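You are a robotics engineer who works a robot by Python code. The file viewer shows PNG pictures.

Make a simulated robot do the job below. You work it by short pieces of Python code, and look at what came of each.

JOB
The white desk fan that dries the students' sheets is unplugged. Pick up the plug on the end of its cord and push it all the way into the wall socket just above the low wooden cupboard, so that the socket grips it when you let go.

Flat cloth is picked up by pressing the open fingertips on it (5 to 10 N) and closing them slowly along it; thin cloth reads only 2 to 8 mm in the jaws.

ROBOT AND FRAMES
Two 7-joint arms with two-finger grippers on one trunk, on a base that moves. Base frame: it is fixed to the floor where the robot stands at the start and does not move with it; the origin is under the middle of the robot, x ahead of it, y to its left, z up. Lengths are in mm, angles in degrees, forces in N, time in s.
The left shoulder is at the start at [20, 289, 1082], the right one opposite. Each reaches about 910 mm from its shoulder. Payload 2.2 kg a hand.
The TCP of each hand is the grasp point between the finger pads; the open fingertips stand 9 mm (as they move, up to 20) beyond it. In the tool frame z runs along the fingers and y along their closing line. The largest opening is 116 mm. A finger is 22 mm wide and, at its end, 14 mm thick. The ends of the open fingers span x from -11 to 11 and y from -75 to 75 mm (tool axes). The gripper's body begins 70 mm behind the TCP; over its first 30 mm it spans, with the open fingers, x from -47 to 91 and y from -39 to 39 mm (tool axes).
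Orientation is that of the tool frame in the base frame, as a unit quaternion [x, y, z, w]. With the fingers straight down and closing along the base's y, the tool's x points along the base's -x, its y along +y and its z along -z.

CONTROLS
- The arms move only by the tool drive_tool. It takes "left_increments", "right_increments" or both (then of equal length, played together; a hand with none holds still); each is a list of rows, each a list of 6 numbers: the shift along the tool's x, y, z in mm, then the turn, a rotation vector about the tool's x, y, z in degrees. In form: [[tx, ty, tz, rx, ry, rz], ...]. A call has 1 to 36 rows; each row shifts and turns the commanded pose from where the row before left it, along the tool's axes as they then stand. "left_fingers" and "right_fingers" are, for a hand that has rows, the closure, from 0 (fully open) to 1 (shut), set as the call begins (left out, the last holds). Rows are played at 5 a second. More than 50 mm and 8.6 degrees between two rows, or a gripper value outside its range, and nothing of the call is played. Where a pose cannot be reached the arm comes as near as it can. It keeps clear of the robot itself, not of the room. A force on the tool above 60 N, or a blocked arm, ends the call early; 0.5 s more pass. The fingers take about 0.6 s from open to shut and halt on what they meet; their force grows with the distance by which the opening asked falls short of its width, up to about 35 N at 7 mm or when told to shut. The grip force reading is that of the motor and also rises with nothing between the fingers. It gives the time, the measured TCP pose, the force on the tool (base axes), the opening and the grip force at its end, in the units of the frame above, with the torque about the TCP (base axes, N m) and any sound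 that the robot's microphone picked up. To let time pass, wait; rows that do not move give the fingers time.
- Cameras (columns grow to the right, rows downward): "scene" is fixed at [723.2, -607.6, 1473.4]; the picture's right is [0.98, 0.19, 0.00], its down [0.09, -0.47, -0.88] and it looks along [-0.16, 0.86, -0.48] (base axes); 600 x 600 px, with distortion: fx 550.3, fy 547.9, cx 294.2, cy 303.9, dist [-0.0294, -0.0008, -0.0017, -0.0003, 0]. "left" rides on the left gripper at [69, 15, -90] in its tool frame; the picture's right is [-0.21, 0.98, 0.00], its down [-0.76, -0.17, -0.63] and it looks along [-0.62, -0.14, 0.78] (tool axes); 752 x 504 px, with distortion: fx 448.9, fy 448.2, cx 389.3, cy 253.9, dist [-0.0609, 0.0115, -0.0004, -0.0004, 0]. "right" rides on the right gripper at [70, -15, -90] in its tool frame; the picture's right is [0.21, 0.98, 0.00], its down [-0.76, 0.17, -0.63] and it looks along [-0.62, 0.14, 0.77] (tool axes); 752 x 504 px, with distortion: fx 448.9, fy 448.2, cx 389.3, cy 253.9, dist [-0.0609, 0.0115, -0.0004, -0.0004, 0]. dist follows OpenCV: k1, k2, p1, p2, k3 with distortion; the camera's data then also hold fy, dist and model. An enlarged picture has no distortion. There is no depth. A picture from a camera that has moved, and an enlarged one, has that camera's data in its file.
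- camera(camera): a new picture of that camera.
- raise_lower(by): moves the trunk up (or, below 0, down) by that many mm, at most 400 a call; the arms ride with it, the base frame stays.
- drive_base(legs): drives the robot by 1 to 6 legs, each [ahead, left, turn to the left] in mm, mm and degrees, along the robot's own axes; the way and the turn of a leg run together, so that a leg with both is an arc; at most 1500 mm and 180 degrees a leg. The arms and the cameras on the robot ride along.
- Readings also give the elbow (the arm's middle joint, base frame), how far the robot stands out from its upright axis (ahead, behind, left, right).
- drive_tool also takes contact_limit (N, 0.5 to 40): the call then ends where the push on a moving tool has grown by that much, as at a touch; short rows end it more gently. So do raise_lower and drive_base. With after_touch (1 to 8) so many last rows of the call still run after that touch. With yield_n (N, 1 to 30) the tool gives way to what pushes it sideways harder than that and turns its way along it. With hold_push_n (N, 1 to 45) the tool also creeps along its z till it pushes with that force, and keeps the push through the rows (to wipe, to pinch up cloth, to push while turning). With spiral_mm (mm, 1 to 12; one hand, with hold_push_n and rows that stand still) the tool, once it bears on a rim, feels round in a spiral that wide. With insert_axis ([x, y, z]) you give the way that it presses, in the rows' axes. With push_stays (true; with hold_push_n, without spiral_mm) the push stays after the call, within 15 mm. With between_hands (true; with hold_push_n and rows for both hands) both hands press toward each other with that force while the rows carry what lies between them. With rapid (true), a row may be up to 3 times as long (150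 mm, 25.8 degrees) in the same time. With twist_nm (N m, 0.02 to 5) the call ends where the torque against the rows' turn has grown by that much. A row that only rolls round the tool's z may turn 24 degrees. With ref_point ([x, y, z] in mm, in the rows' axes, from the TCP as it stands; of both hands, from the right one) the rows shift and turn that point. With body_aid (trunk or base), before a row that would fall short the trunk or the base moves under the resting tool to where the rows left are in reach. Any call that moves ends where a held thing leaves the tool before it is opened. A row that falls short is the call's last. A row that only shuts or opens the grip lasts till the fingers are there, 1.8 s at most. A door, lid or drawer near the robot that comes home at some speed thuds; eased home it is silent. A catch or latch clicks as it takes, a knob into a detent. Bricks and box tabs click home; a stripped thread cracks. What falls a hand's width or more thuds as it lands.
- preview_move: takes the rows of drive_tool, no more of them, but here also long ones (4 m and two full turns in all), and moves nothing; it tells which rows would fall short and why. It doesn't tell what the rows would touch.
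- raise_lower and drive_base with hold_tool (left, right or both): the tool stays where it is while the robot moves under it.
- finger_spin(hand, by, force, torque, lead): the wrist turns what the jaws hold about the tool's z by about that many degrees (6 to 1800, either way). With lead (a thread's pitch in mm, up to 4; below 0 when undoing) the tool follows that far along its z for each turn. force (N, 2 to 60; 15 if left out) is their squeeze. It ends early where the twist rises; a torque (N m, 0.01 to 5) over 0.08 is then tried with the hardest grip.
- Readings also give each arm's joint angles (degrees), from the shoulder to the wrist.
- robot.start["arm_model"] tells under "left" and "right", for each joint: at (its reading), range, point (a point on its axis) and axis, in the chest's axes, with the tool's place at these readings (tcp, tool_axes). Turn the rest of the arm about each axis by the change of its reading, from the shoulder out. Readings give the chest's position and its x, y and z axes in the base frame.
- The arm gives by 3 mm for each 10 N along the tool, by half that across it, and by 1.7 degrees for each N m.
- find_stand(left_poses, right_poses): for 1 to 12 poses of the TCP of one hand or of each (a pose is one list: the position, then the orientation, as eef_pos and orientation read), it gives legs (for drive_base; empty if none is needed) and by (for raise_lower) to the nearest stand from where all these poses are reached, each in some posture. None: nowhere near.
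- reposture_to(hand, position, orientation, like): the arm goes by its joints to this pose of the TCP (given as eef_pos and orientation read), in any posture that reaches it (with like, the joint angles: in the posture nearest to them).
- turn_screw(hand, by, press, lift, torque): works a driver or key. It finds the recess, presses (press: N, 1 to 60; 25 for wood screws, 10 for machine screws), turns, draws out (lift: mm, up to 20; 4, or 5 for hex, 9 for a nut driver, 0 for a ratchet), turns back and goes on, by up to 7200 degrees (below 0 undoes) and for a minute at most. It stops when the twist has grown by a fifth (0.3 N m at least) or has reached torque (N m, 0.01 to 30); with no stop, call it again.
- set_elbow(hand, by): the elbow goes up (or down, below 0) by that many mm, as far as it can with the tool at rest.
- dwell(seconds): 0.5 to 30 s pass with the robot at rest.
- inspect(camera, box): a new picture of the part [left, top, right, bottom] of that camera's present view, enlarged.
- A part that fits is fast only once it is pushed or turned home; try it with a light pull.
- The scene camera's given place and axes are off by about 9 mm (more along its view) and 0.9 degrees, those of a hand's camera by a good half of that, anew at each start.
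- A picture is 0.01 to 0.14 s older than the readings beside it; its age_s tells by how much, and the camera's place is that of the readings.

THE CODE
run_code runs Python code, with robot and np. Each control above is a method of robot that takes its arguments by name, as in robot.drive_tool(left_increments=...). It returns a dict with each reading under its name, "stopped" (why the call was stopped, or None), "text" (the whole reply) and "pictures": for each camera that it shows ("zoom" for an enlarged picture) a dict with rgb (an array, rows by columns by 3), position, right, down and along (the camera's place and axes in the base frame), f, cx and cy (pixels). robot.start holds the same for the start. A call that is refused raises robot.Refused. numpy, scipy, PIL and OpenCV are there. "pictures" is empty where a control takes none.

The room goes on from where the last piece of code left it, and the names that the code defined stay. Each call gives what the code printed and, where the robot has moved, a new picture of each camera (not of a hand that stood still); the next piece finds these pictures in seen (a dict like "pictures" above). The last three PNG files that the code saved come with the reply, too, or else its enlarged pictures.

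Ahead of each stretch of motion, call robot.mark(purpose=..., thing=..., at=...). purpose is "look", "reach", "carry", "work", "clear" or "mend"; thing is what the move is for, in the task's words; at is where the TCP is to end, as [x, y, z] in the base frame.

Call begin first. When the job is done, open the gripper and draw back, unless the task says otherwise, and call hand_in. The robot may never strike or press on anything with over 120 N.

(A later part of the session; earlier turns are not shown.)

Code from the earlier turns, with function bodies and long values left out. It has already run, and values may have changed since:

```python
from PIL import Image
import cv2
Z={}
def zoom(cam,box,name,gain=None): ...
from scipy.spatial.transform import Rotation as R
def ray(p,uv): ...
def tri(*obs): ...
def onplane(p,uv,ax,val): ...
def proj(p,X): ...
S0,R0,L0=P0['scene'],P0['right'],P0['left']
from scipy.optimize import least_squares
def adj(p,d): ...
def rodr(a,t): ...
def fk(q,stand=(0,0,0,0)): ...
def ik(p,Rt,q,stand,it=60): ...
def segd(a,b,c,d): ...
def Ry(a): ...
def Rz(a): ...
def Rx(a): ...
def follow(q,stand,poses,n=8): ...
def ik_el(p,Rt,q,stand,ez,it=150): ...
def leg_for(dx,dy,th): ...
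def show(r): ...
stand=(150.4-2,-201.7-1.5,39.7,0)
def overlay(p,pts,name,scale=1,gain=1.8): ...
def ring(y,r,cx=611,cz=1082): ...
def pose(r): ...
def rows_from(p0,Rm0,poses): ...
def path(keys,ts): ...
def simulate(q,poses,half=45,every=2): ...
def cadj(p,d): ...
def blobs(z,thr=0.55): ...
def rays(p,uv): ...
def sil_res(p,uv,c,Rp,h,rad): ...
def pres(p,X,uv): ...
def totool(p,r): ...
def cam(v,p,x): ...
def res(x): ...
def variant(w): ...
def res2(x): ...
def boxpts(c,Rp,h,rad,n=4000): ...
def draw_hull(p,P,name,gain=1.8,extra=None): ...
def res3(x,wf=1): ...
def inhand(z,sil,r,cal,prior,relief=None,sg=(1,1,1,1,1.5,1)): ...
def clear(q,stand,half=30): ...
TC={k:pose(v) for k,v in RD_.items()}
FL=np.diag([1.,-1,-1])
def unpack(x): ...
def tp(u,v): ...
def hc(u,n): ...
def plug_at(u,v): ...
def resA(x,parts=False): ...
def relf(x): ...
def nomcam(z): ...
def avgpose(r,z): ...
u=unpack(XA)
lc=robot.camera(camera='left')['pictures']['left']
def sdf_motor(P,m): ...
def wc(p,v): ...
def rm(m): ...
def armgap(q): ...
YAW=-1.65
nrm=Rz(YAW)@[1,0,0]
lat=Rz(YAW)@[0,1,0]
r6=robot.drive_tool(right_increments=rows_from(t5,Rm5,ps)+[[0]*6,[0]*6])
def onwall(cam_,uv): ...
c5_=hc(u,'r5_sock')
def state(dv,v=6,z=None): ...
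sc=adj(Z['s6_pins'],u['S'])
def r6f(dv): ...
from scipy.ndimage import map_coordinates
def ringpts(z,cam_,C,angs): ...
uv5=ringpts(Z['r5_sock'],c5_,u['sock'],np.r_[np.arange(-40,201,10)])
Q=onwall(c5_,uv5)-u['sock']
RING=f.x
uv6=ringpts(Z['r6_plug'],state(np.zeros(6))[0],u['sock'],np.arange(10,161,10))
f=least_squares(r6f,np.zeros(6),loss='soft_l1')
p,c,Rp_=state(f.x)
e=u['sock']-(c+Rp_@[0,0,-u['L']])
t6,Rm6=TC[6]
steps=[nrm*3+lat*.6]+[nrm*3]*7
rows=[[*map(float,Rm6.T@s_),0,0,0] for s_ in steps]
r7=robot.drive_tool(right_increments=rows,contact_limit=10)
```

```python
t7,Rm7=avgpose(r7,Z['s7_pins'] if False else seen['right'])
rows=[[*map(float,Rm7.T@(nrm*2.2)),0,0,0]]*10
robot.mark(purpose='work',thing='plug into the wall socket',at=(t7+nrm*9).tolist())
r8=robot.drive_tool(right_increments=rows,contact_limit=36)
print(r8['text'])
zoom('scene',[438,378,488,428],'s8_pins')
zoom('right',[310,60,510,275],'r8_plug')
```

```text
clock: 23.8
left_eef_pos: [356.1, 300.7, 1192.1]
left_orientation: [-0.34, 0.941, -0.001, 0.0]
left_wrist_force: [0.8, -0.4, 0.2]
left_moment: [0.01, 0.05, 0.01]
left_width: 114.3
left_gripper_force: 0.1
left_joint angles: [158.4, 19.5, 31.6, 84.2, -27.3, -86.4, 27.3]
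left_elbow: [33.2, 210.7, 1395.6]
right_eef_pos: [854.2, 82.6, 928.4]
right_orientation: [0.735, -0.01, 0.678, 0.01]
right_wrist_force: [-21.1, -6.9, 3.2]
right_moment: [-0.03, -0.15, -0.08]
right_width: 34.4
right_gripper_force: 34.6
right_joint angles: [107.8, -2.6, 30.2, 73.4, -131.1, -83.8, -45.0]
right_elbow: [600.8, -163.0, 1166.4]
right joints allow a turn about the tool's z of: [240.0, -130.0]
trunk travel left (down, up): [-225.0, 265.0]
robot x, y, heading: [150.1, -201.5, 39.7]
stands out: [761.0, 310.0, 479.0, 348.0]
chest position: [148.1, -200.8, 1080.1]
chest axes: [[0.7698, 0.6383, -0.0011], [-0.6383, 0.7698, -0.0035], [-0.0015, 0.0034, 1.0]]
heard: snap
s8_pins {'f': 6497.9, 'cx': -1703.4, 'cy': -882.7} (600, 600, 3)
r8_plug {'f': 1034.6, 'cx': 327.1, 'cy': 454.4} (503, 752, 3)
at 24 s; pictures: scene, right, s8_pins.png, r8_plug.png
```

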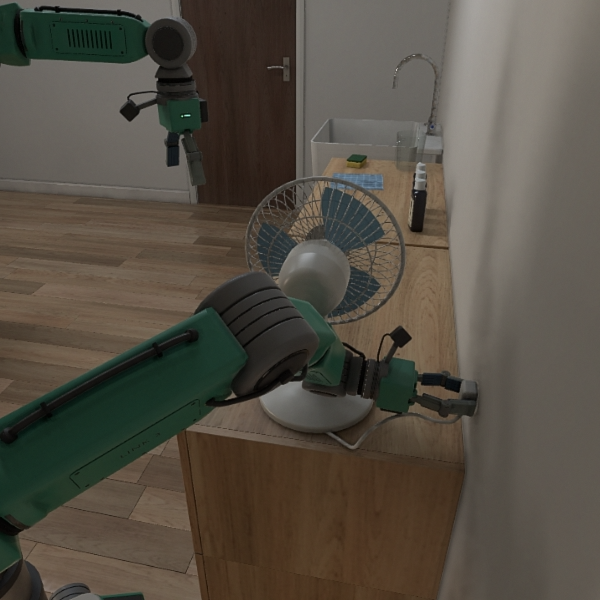

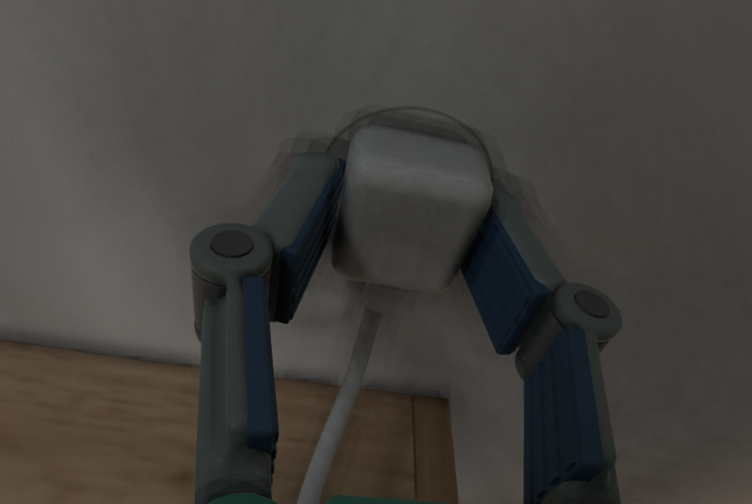

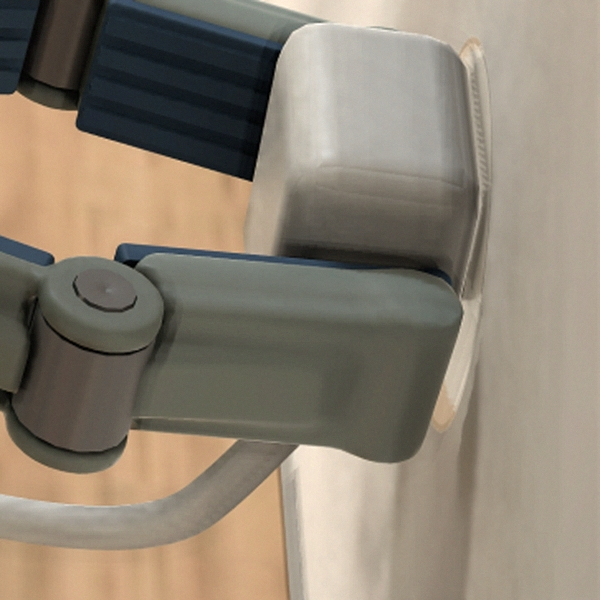

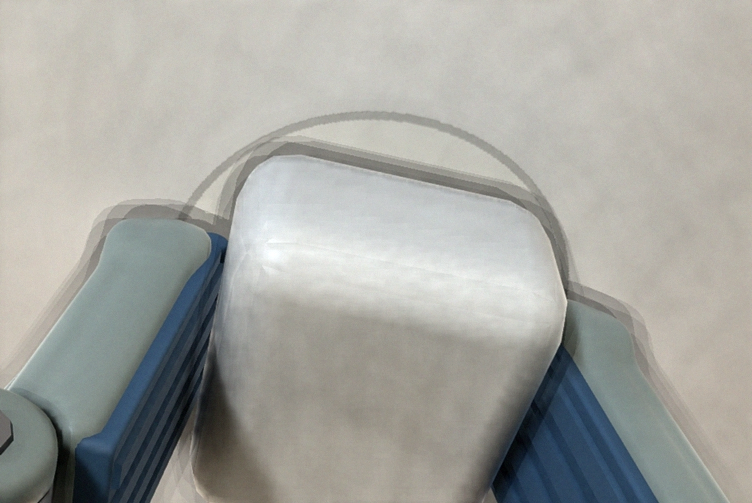

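```python
S6=[(112,2),(160,4),(225,14),(250,25),(266,44),(272,100),(276,170),(96,12),(81,35),(68,100),(56,165),(50,220)]
S8=[(305,24),(355,26),(422,36),(448,47),(463,66),(470,120),(476,185),(291,34),(277,58),(264,120),(253,185),(247,235)]
p,c6,Rp6=state(f.x)
def along(zn,sil):
    g=least_squares(lambda y:sil_res(adj(Z[zn],u['S']),sil,c6+nrm*y[0]+np.array([0,0,y[1]]),Rp6,u['h'],u['rad']),[10,0]);return g.x
a6,a8=along('s6_pins',S6),along('s8_pins',S8)
gap=(u['sock']-c6)@nrm-u['h'][2]-(a8[0]-a6[0]);print(a6,a8,'face-to-socket gap',gap)
t8,Rm8=pose(r8)
if gap<1:
    robot.mark(purpose='clear',thing='plug',at=t8.tolist())
    r9=robot.drive_tool(right_increments=[[*map(float,Rm8.T@(-nrm*5)),0,0,0]]*2)
    show(r9)
    zoom('scene',[438,378,488,428],'s9_pins')
```

```text
[ 0.32 -0.33] [25.06  0.13] face-to-socket gap 0.7018046281726598
None
  clock 24.6
  right_eef_pos [854.2, 82.5, 928.4]
  right_orientation [0.735, -0.01, 0.678, 0.009]
  right_wrist_force [-3.1, -0.7, 0.3]
  right_moment [-0.07, -0.11, -0.04]
  right_width 34.4
  right_gripper_force 34.3
  right_joint angles [108.4, -2.8, 30.1, 74.2, -130.8, -84.1, -44.6]
  right_elbow [600.5, -164.3, 1169.6]
  left_eef_pos [359.5, 299.8, 1191.8]
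  robot x, y, heading [150.4, -201.4, 39.7]
  chest position [153.0, -200.5, 1081.1]
s9_pins {'f': 6497.9, 'cx': -1703.4, 'cy': -882.7} (600, 600, 3)
at 25 s; pictures: scene, s9_pins.png
```

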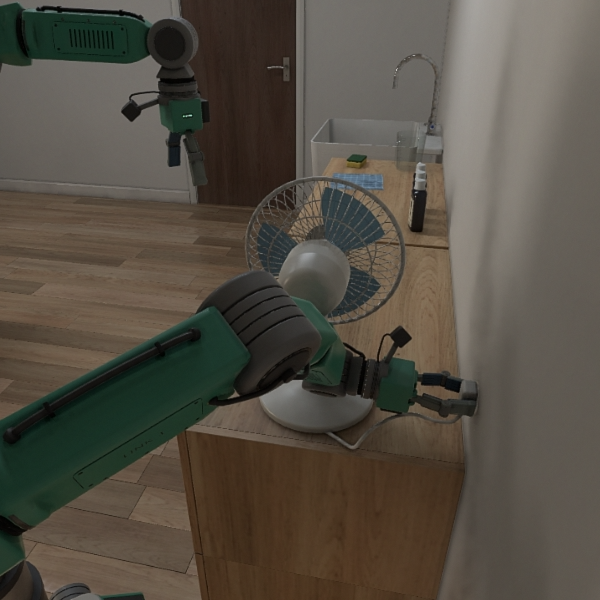

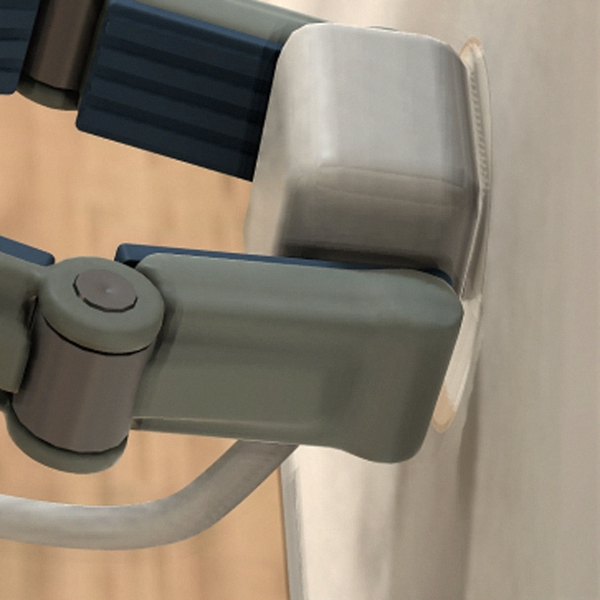

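```python
t9,Rm9=pose(r9)
keys=[(t9,Rm9),(t9-nrm*1.5,Rm9),(t9-nrm*32,Rm9),(t9-nrm*52-lat*35+[0,0,10],Rz(3)@Rm9),(t9-nrm*75-lat*135+[0,0,40],Rz(12)@Rm9)]
ps=path(keys,[0,3,6,9,13]);rows=rows_from(t9,Rm9,ps)
q=np.array(r9['right_joint angles']);off=fk(q,stand)[0]-t9
for p_,R_ in ps:
    q,e=ik(np.array(p_)+off,R_,q,stand,20);print(np.round(p_),q.round(),armgap(q))
print(robot.preview_move(right_increments=rows)['text'])
```

```text
[854.  83. 928.] [ 109.   -3.   30.   74. -131.  -84.  -45.] (36, 18)
[854.  83. 928.] [ 109.   -3.   30.   74. -131.  -84.  -45.] (36, 19)
[853.  83. 928.] [ 109.   -3.   30.   75. -131.  -84.  -45.] (36, 19)
[846.  83. 928.] [ 109.   -3.   30.   75. -130.  -85.  -45.] (35, 19)
[834.  83. 928.] [ 109.   -4.   31.   77. -130.  -86.  -44.] (33, 19)
[822.  83. 928.] [ 110.   -4.   32.   79. -129.  -88.  -43.] (33, 17)
[815.  78. 930.] [ 111.   -4.   32.   82. -130.  -88.  -42.] (33, 21)
[808.  65. 934.] [ 113.   -2.   31.   87. -131.  -89.  -40.] (35, 28)
[801.  49. 938.] [ 115.   -1.   31.   92. -131.  -90.  -37.] (41, 38)
[795.  31. 944.] [ 118.    1.   30.   99. -134.  -90.  -35.] (53, 51)
[788.   8. 951.] [ 121.    3.   29.  106. -136.  -91.  -32.] (71, 68)
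[782. -19. 959.] [ 124.    6.   28.  113. -139.  -91.  -29.] (93, 91)
[775. -50. 968.] [ 128.    9.   26.  120. -143.  -92.  -27.] (120, 121)
every row is in reach
at 25 s; pictures: scene
```

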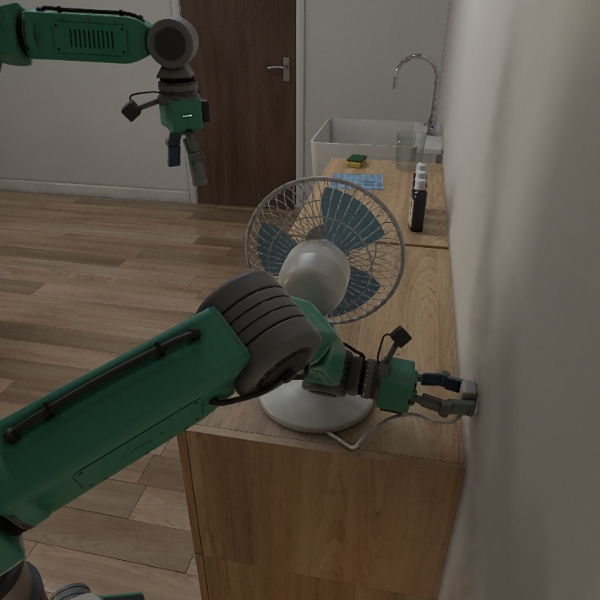

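```python
ps=path(keys,[0,4,7,10,14]);rows=rows_from(t9,Rm9,ps)
robot.mark(purpose='clear',thing='plug',at=ps[-1][0].tolist())
r10=robot.drive_tool(right_increments=rows,right_fingers=0.3)
show(r10);print([l for l in r10['text'].split('\n') if 'heard' in l])
zoom('scene',[438,378,488,428],'s10_pins')
uv=proj(seen['right'],u['sock']-nrm*12)[0];print(uv)
a=S0['rgb'].astype(float);b=seen['scene']['rgb'].astype(float)
Image.fromarray(np.clip(np.hstack([a[160:480,220:500],b[160:480,220:500]])*1.5,0,255).astype(np.uint8)).resize((1120,640),Image.BICUBIC).save('cmp.png')
```

```text
None
  clock 29.1
  right_eef_pos [775.0, -49.3, 969.5]
  right_orientation [0.733, 0.066, 0.674, -0.062]
  right_wrist_force [0.4, 0.0, 0.0]
  right_moment [0.0, 0.02, -0.03]
  right_width 79.6
  right_gripper_force 0.0
  right_joint angles [127.4, 9.4, 26.1, 120.4, -143.1, -92.6, -27.2]
  right_elbow [614.9, -252.8, 1278.7]
  left_eef_pos [359.6, 299.6, 1191.7]
  robot x, y, heading [150.1, -201.4, 39.7]
  chest position [153.8, -201.0, 1079.4]
[]
s10_pins {'f': 6497.9, 'cx': -1703.4, 'cy': -882.7} (600, 600, 3)
[390.23 214.16]
at 29 s; pictures: scene, right, s10_pins.png, cmp.png
```

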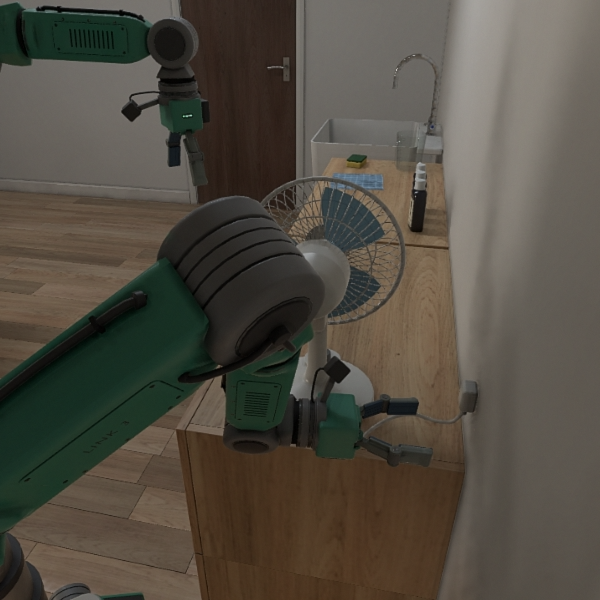

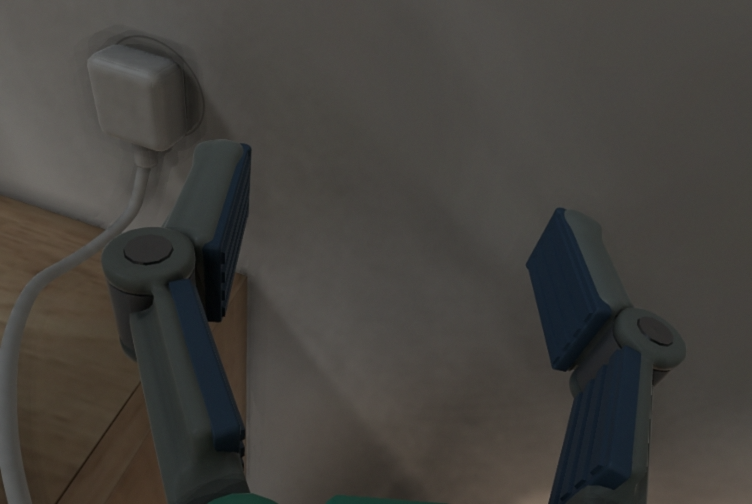

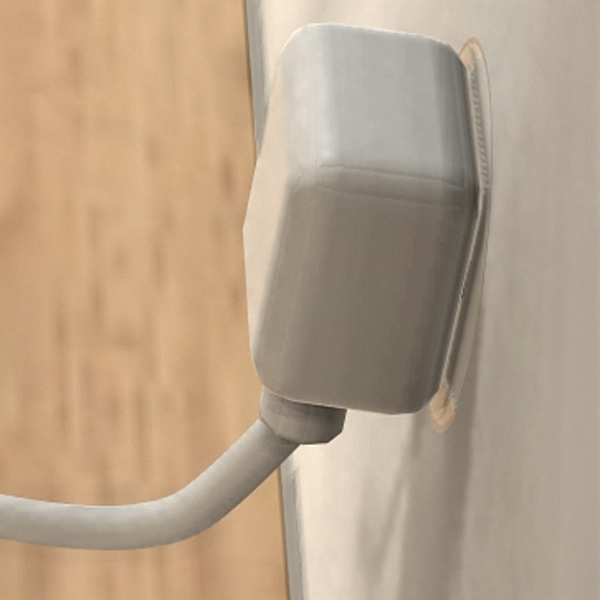

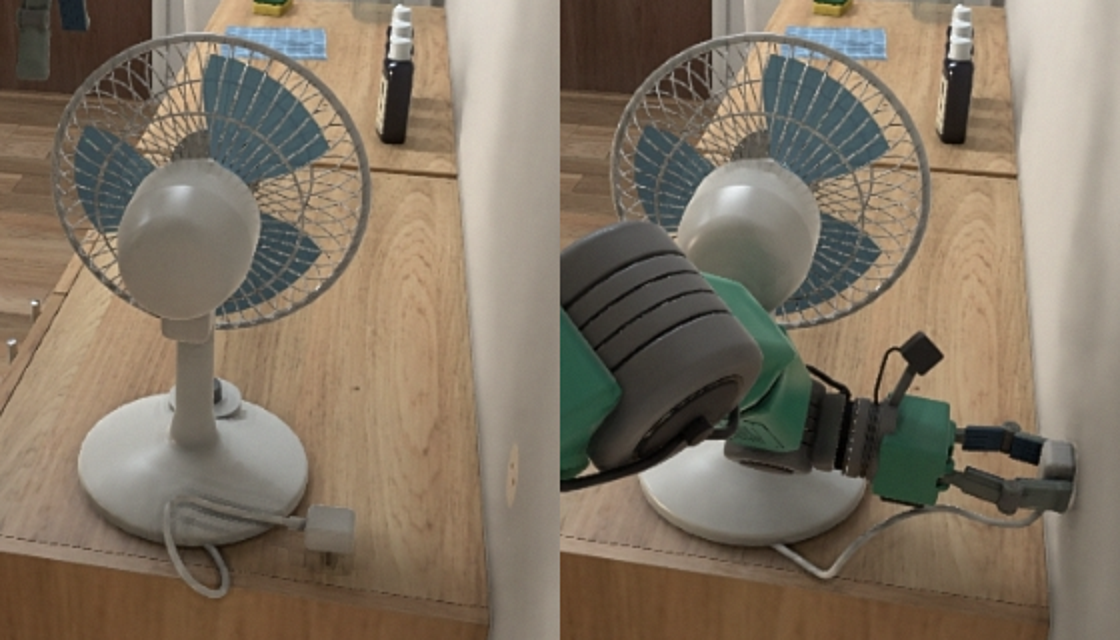

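```python
S10=[(305,23),(355,25),(422,35),(448,46),(463,65),(470,120),(476,185),(291,33),(277,57),(264,120),(243,232),(247,300),(252,362),(262,385),(280,397),(395,414),(420,411),(436,393),(456,295)]
g=least_squares(lambda y:sil_res(adj(Z['s10_pins'],u['S']),S10,u['sock']-nrm*(u['h'][2]+y[0])+np.array([0,0,y[1]]),Rz(YAW)@Ry(-90),u['h'],u['rad']),[0,0]);print('gap, dz',g.x,np.abs(g.fun).max())
zoom('right',[70,15,230,180],'r10_plug')
ln=robot.camera(camera='left')['pictures']['left'];sn=robot.camera(camera='scene')['pictures']['scene']
Image.fromarray(np.clip(np.hstack([lc['rgb'][50:280,40:310],ln['rgb'][50:280,40:310]])*1.5,0,255).astype(np.uint8)).resize((1080,460),Image.BICUBIC).save('cmp_l.png')
Image.fromarray(np.clip(np.hstack([S0['rgb'][140:480,220:500],sn['rgb'][140:480,220:500]])*1.5,0,255).astype(np.uint8)).resize((1120,680),Image.BICUBIC).save('cmp.png')
```

```text
gap, dz [0.43 0.45] 0.4346079021102929
r10_plug {'f': 1290.0, 'cx': 1085.9, 'cy': 717.9} (503, 752, 3)
at 29 s; pictures: r10_plug.png, cmp_l.png, cmp.png
```

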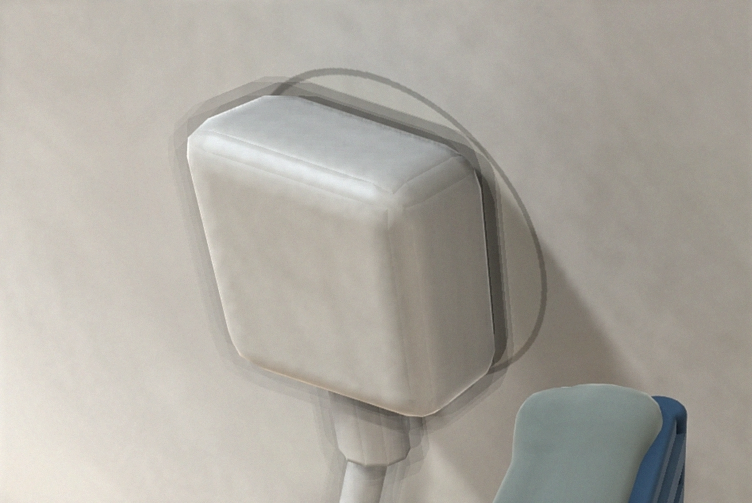

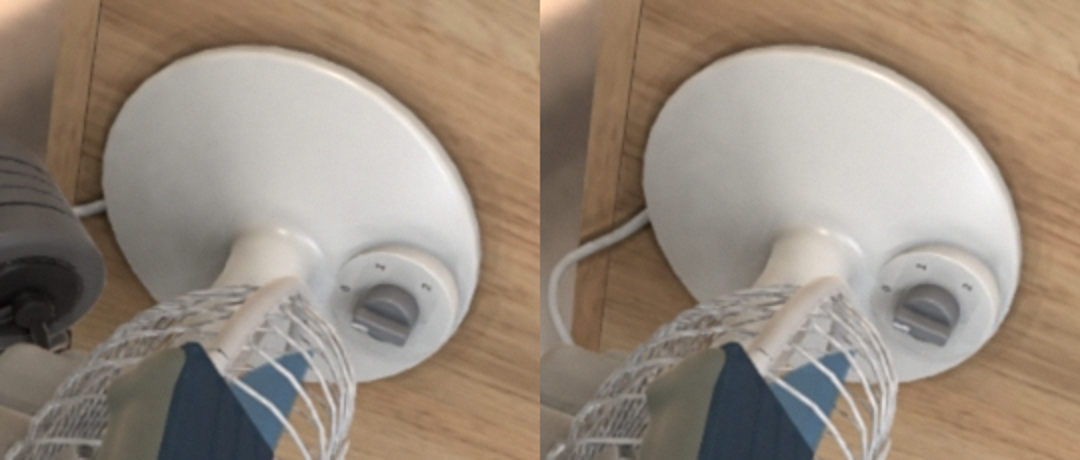

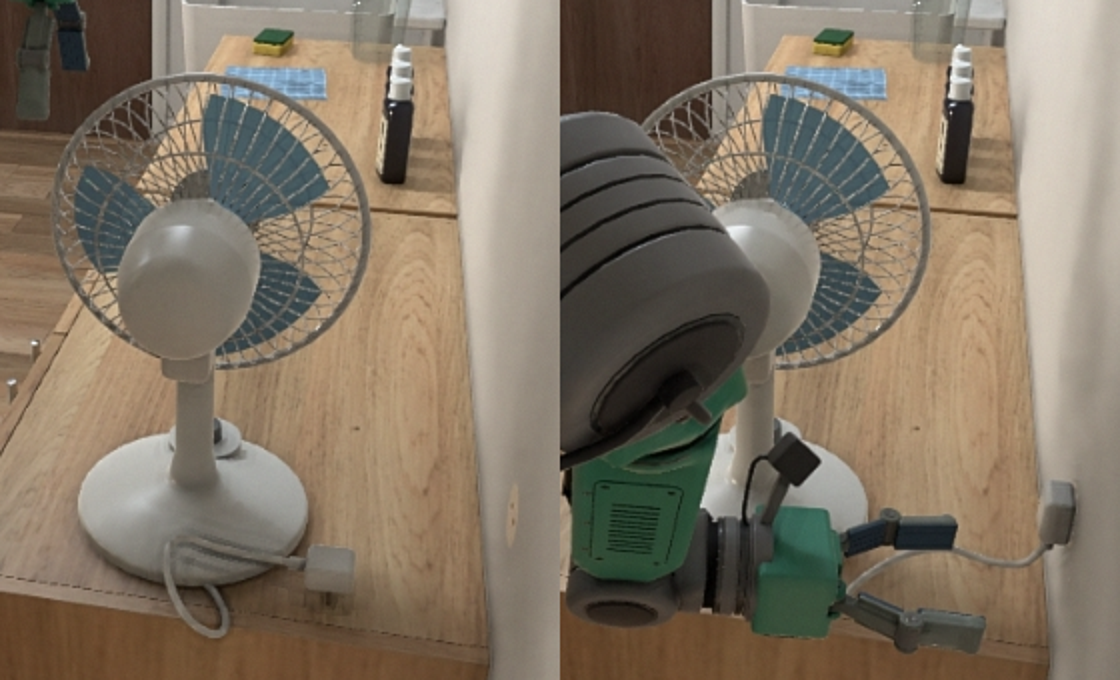

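Request:
hand_in()

```text
Handed in.
```

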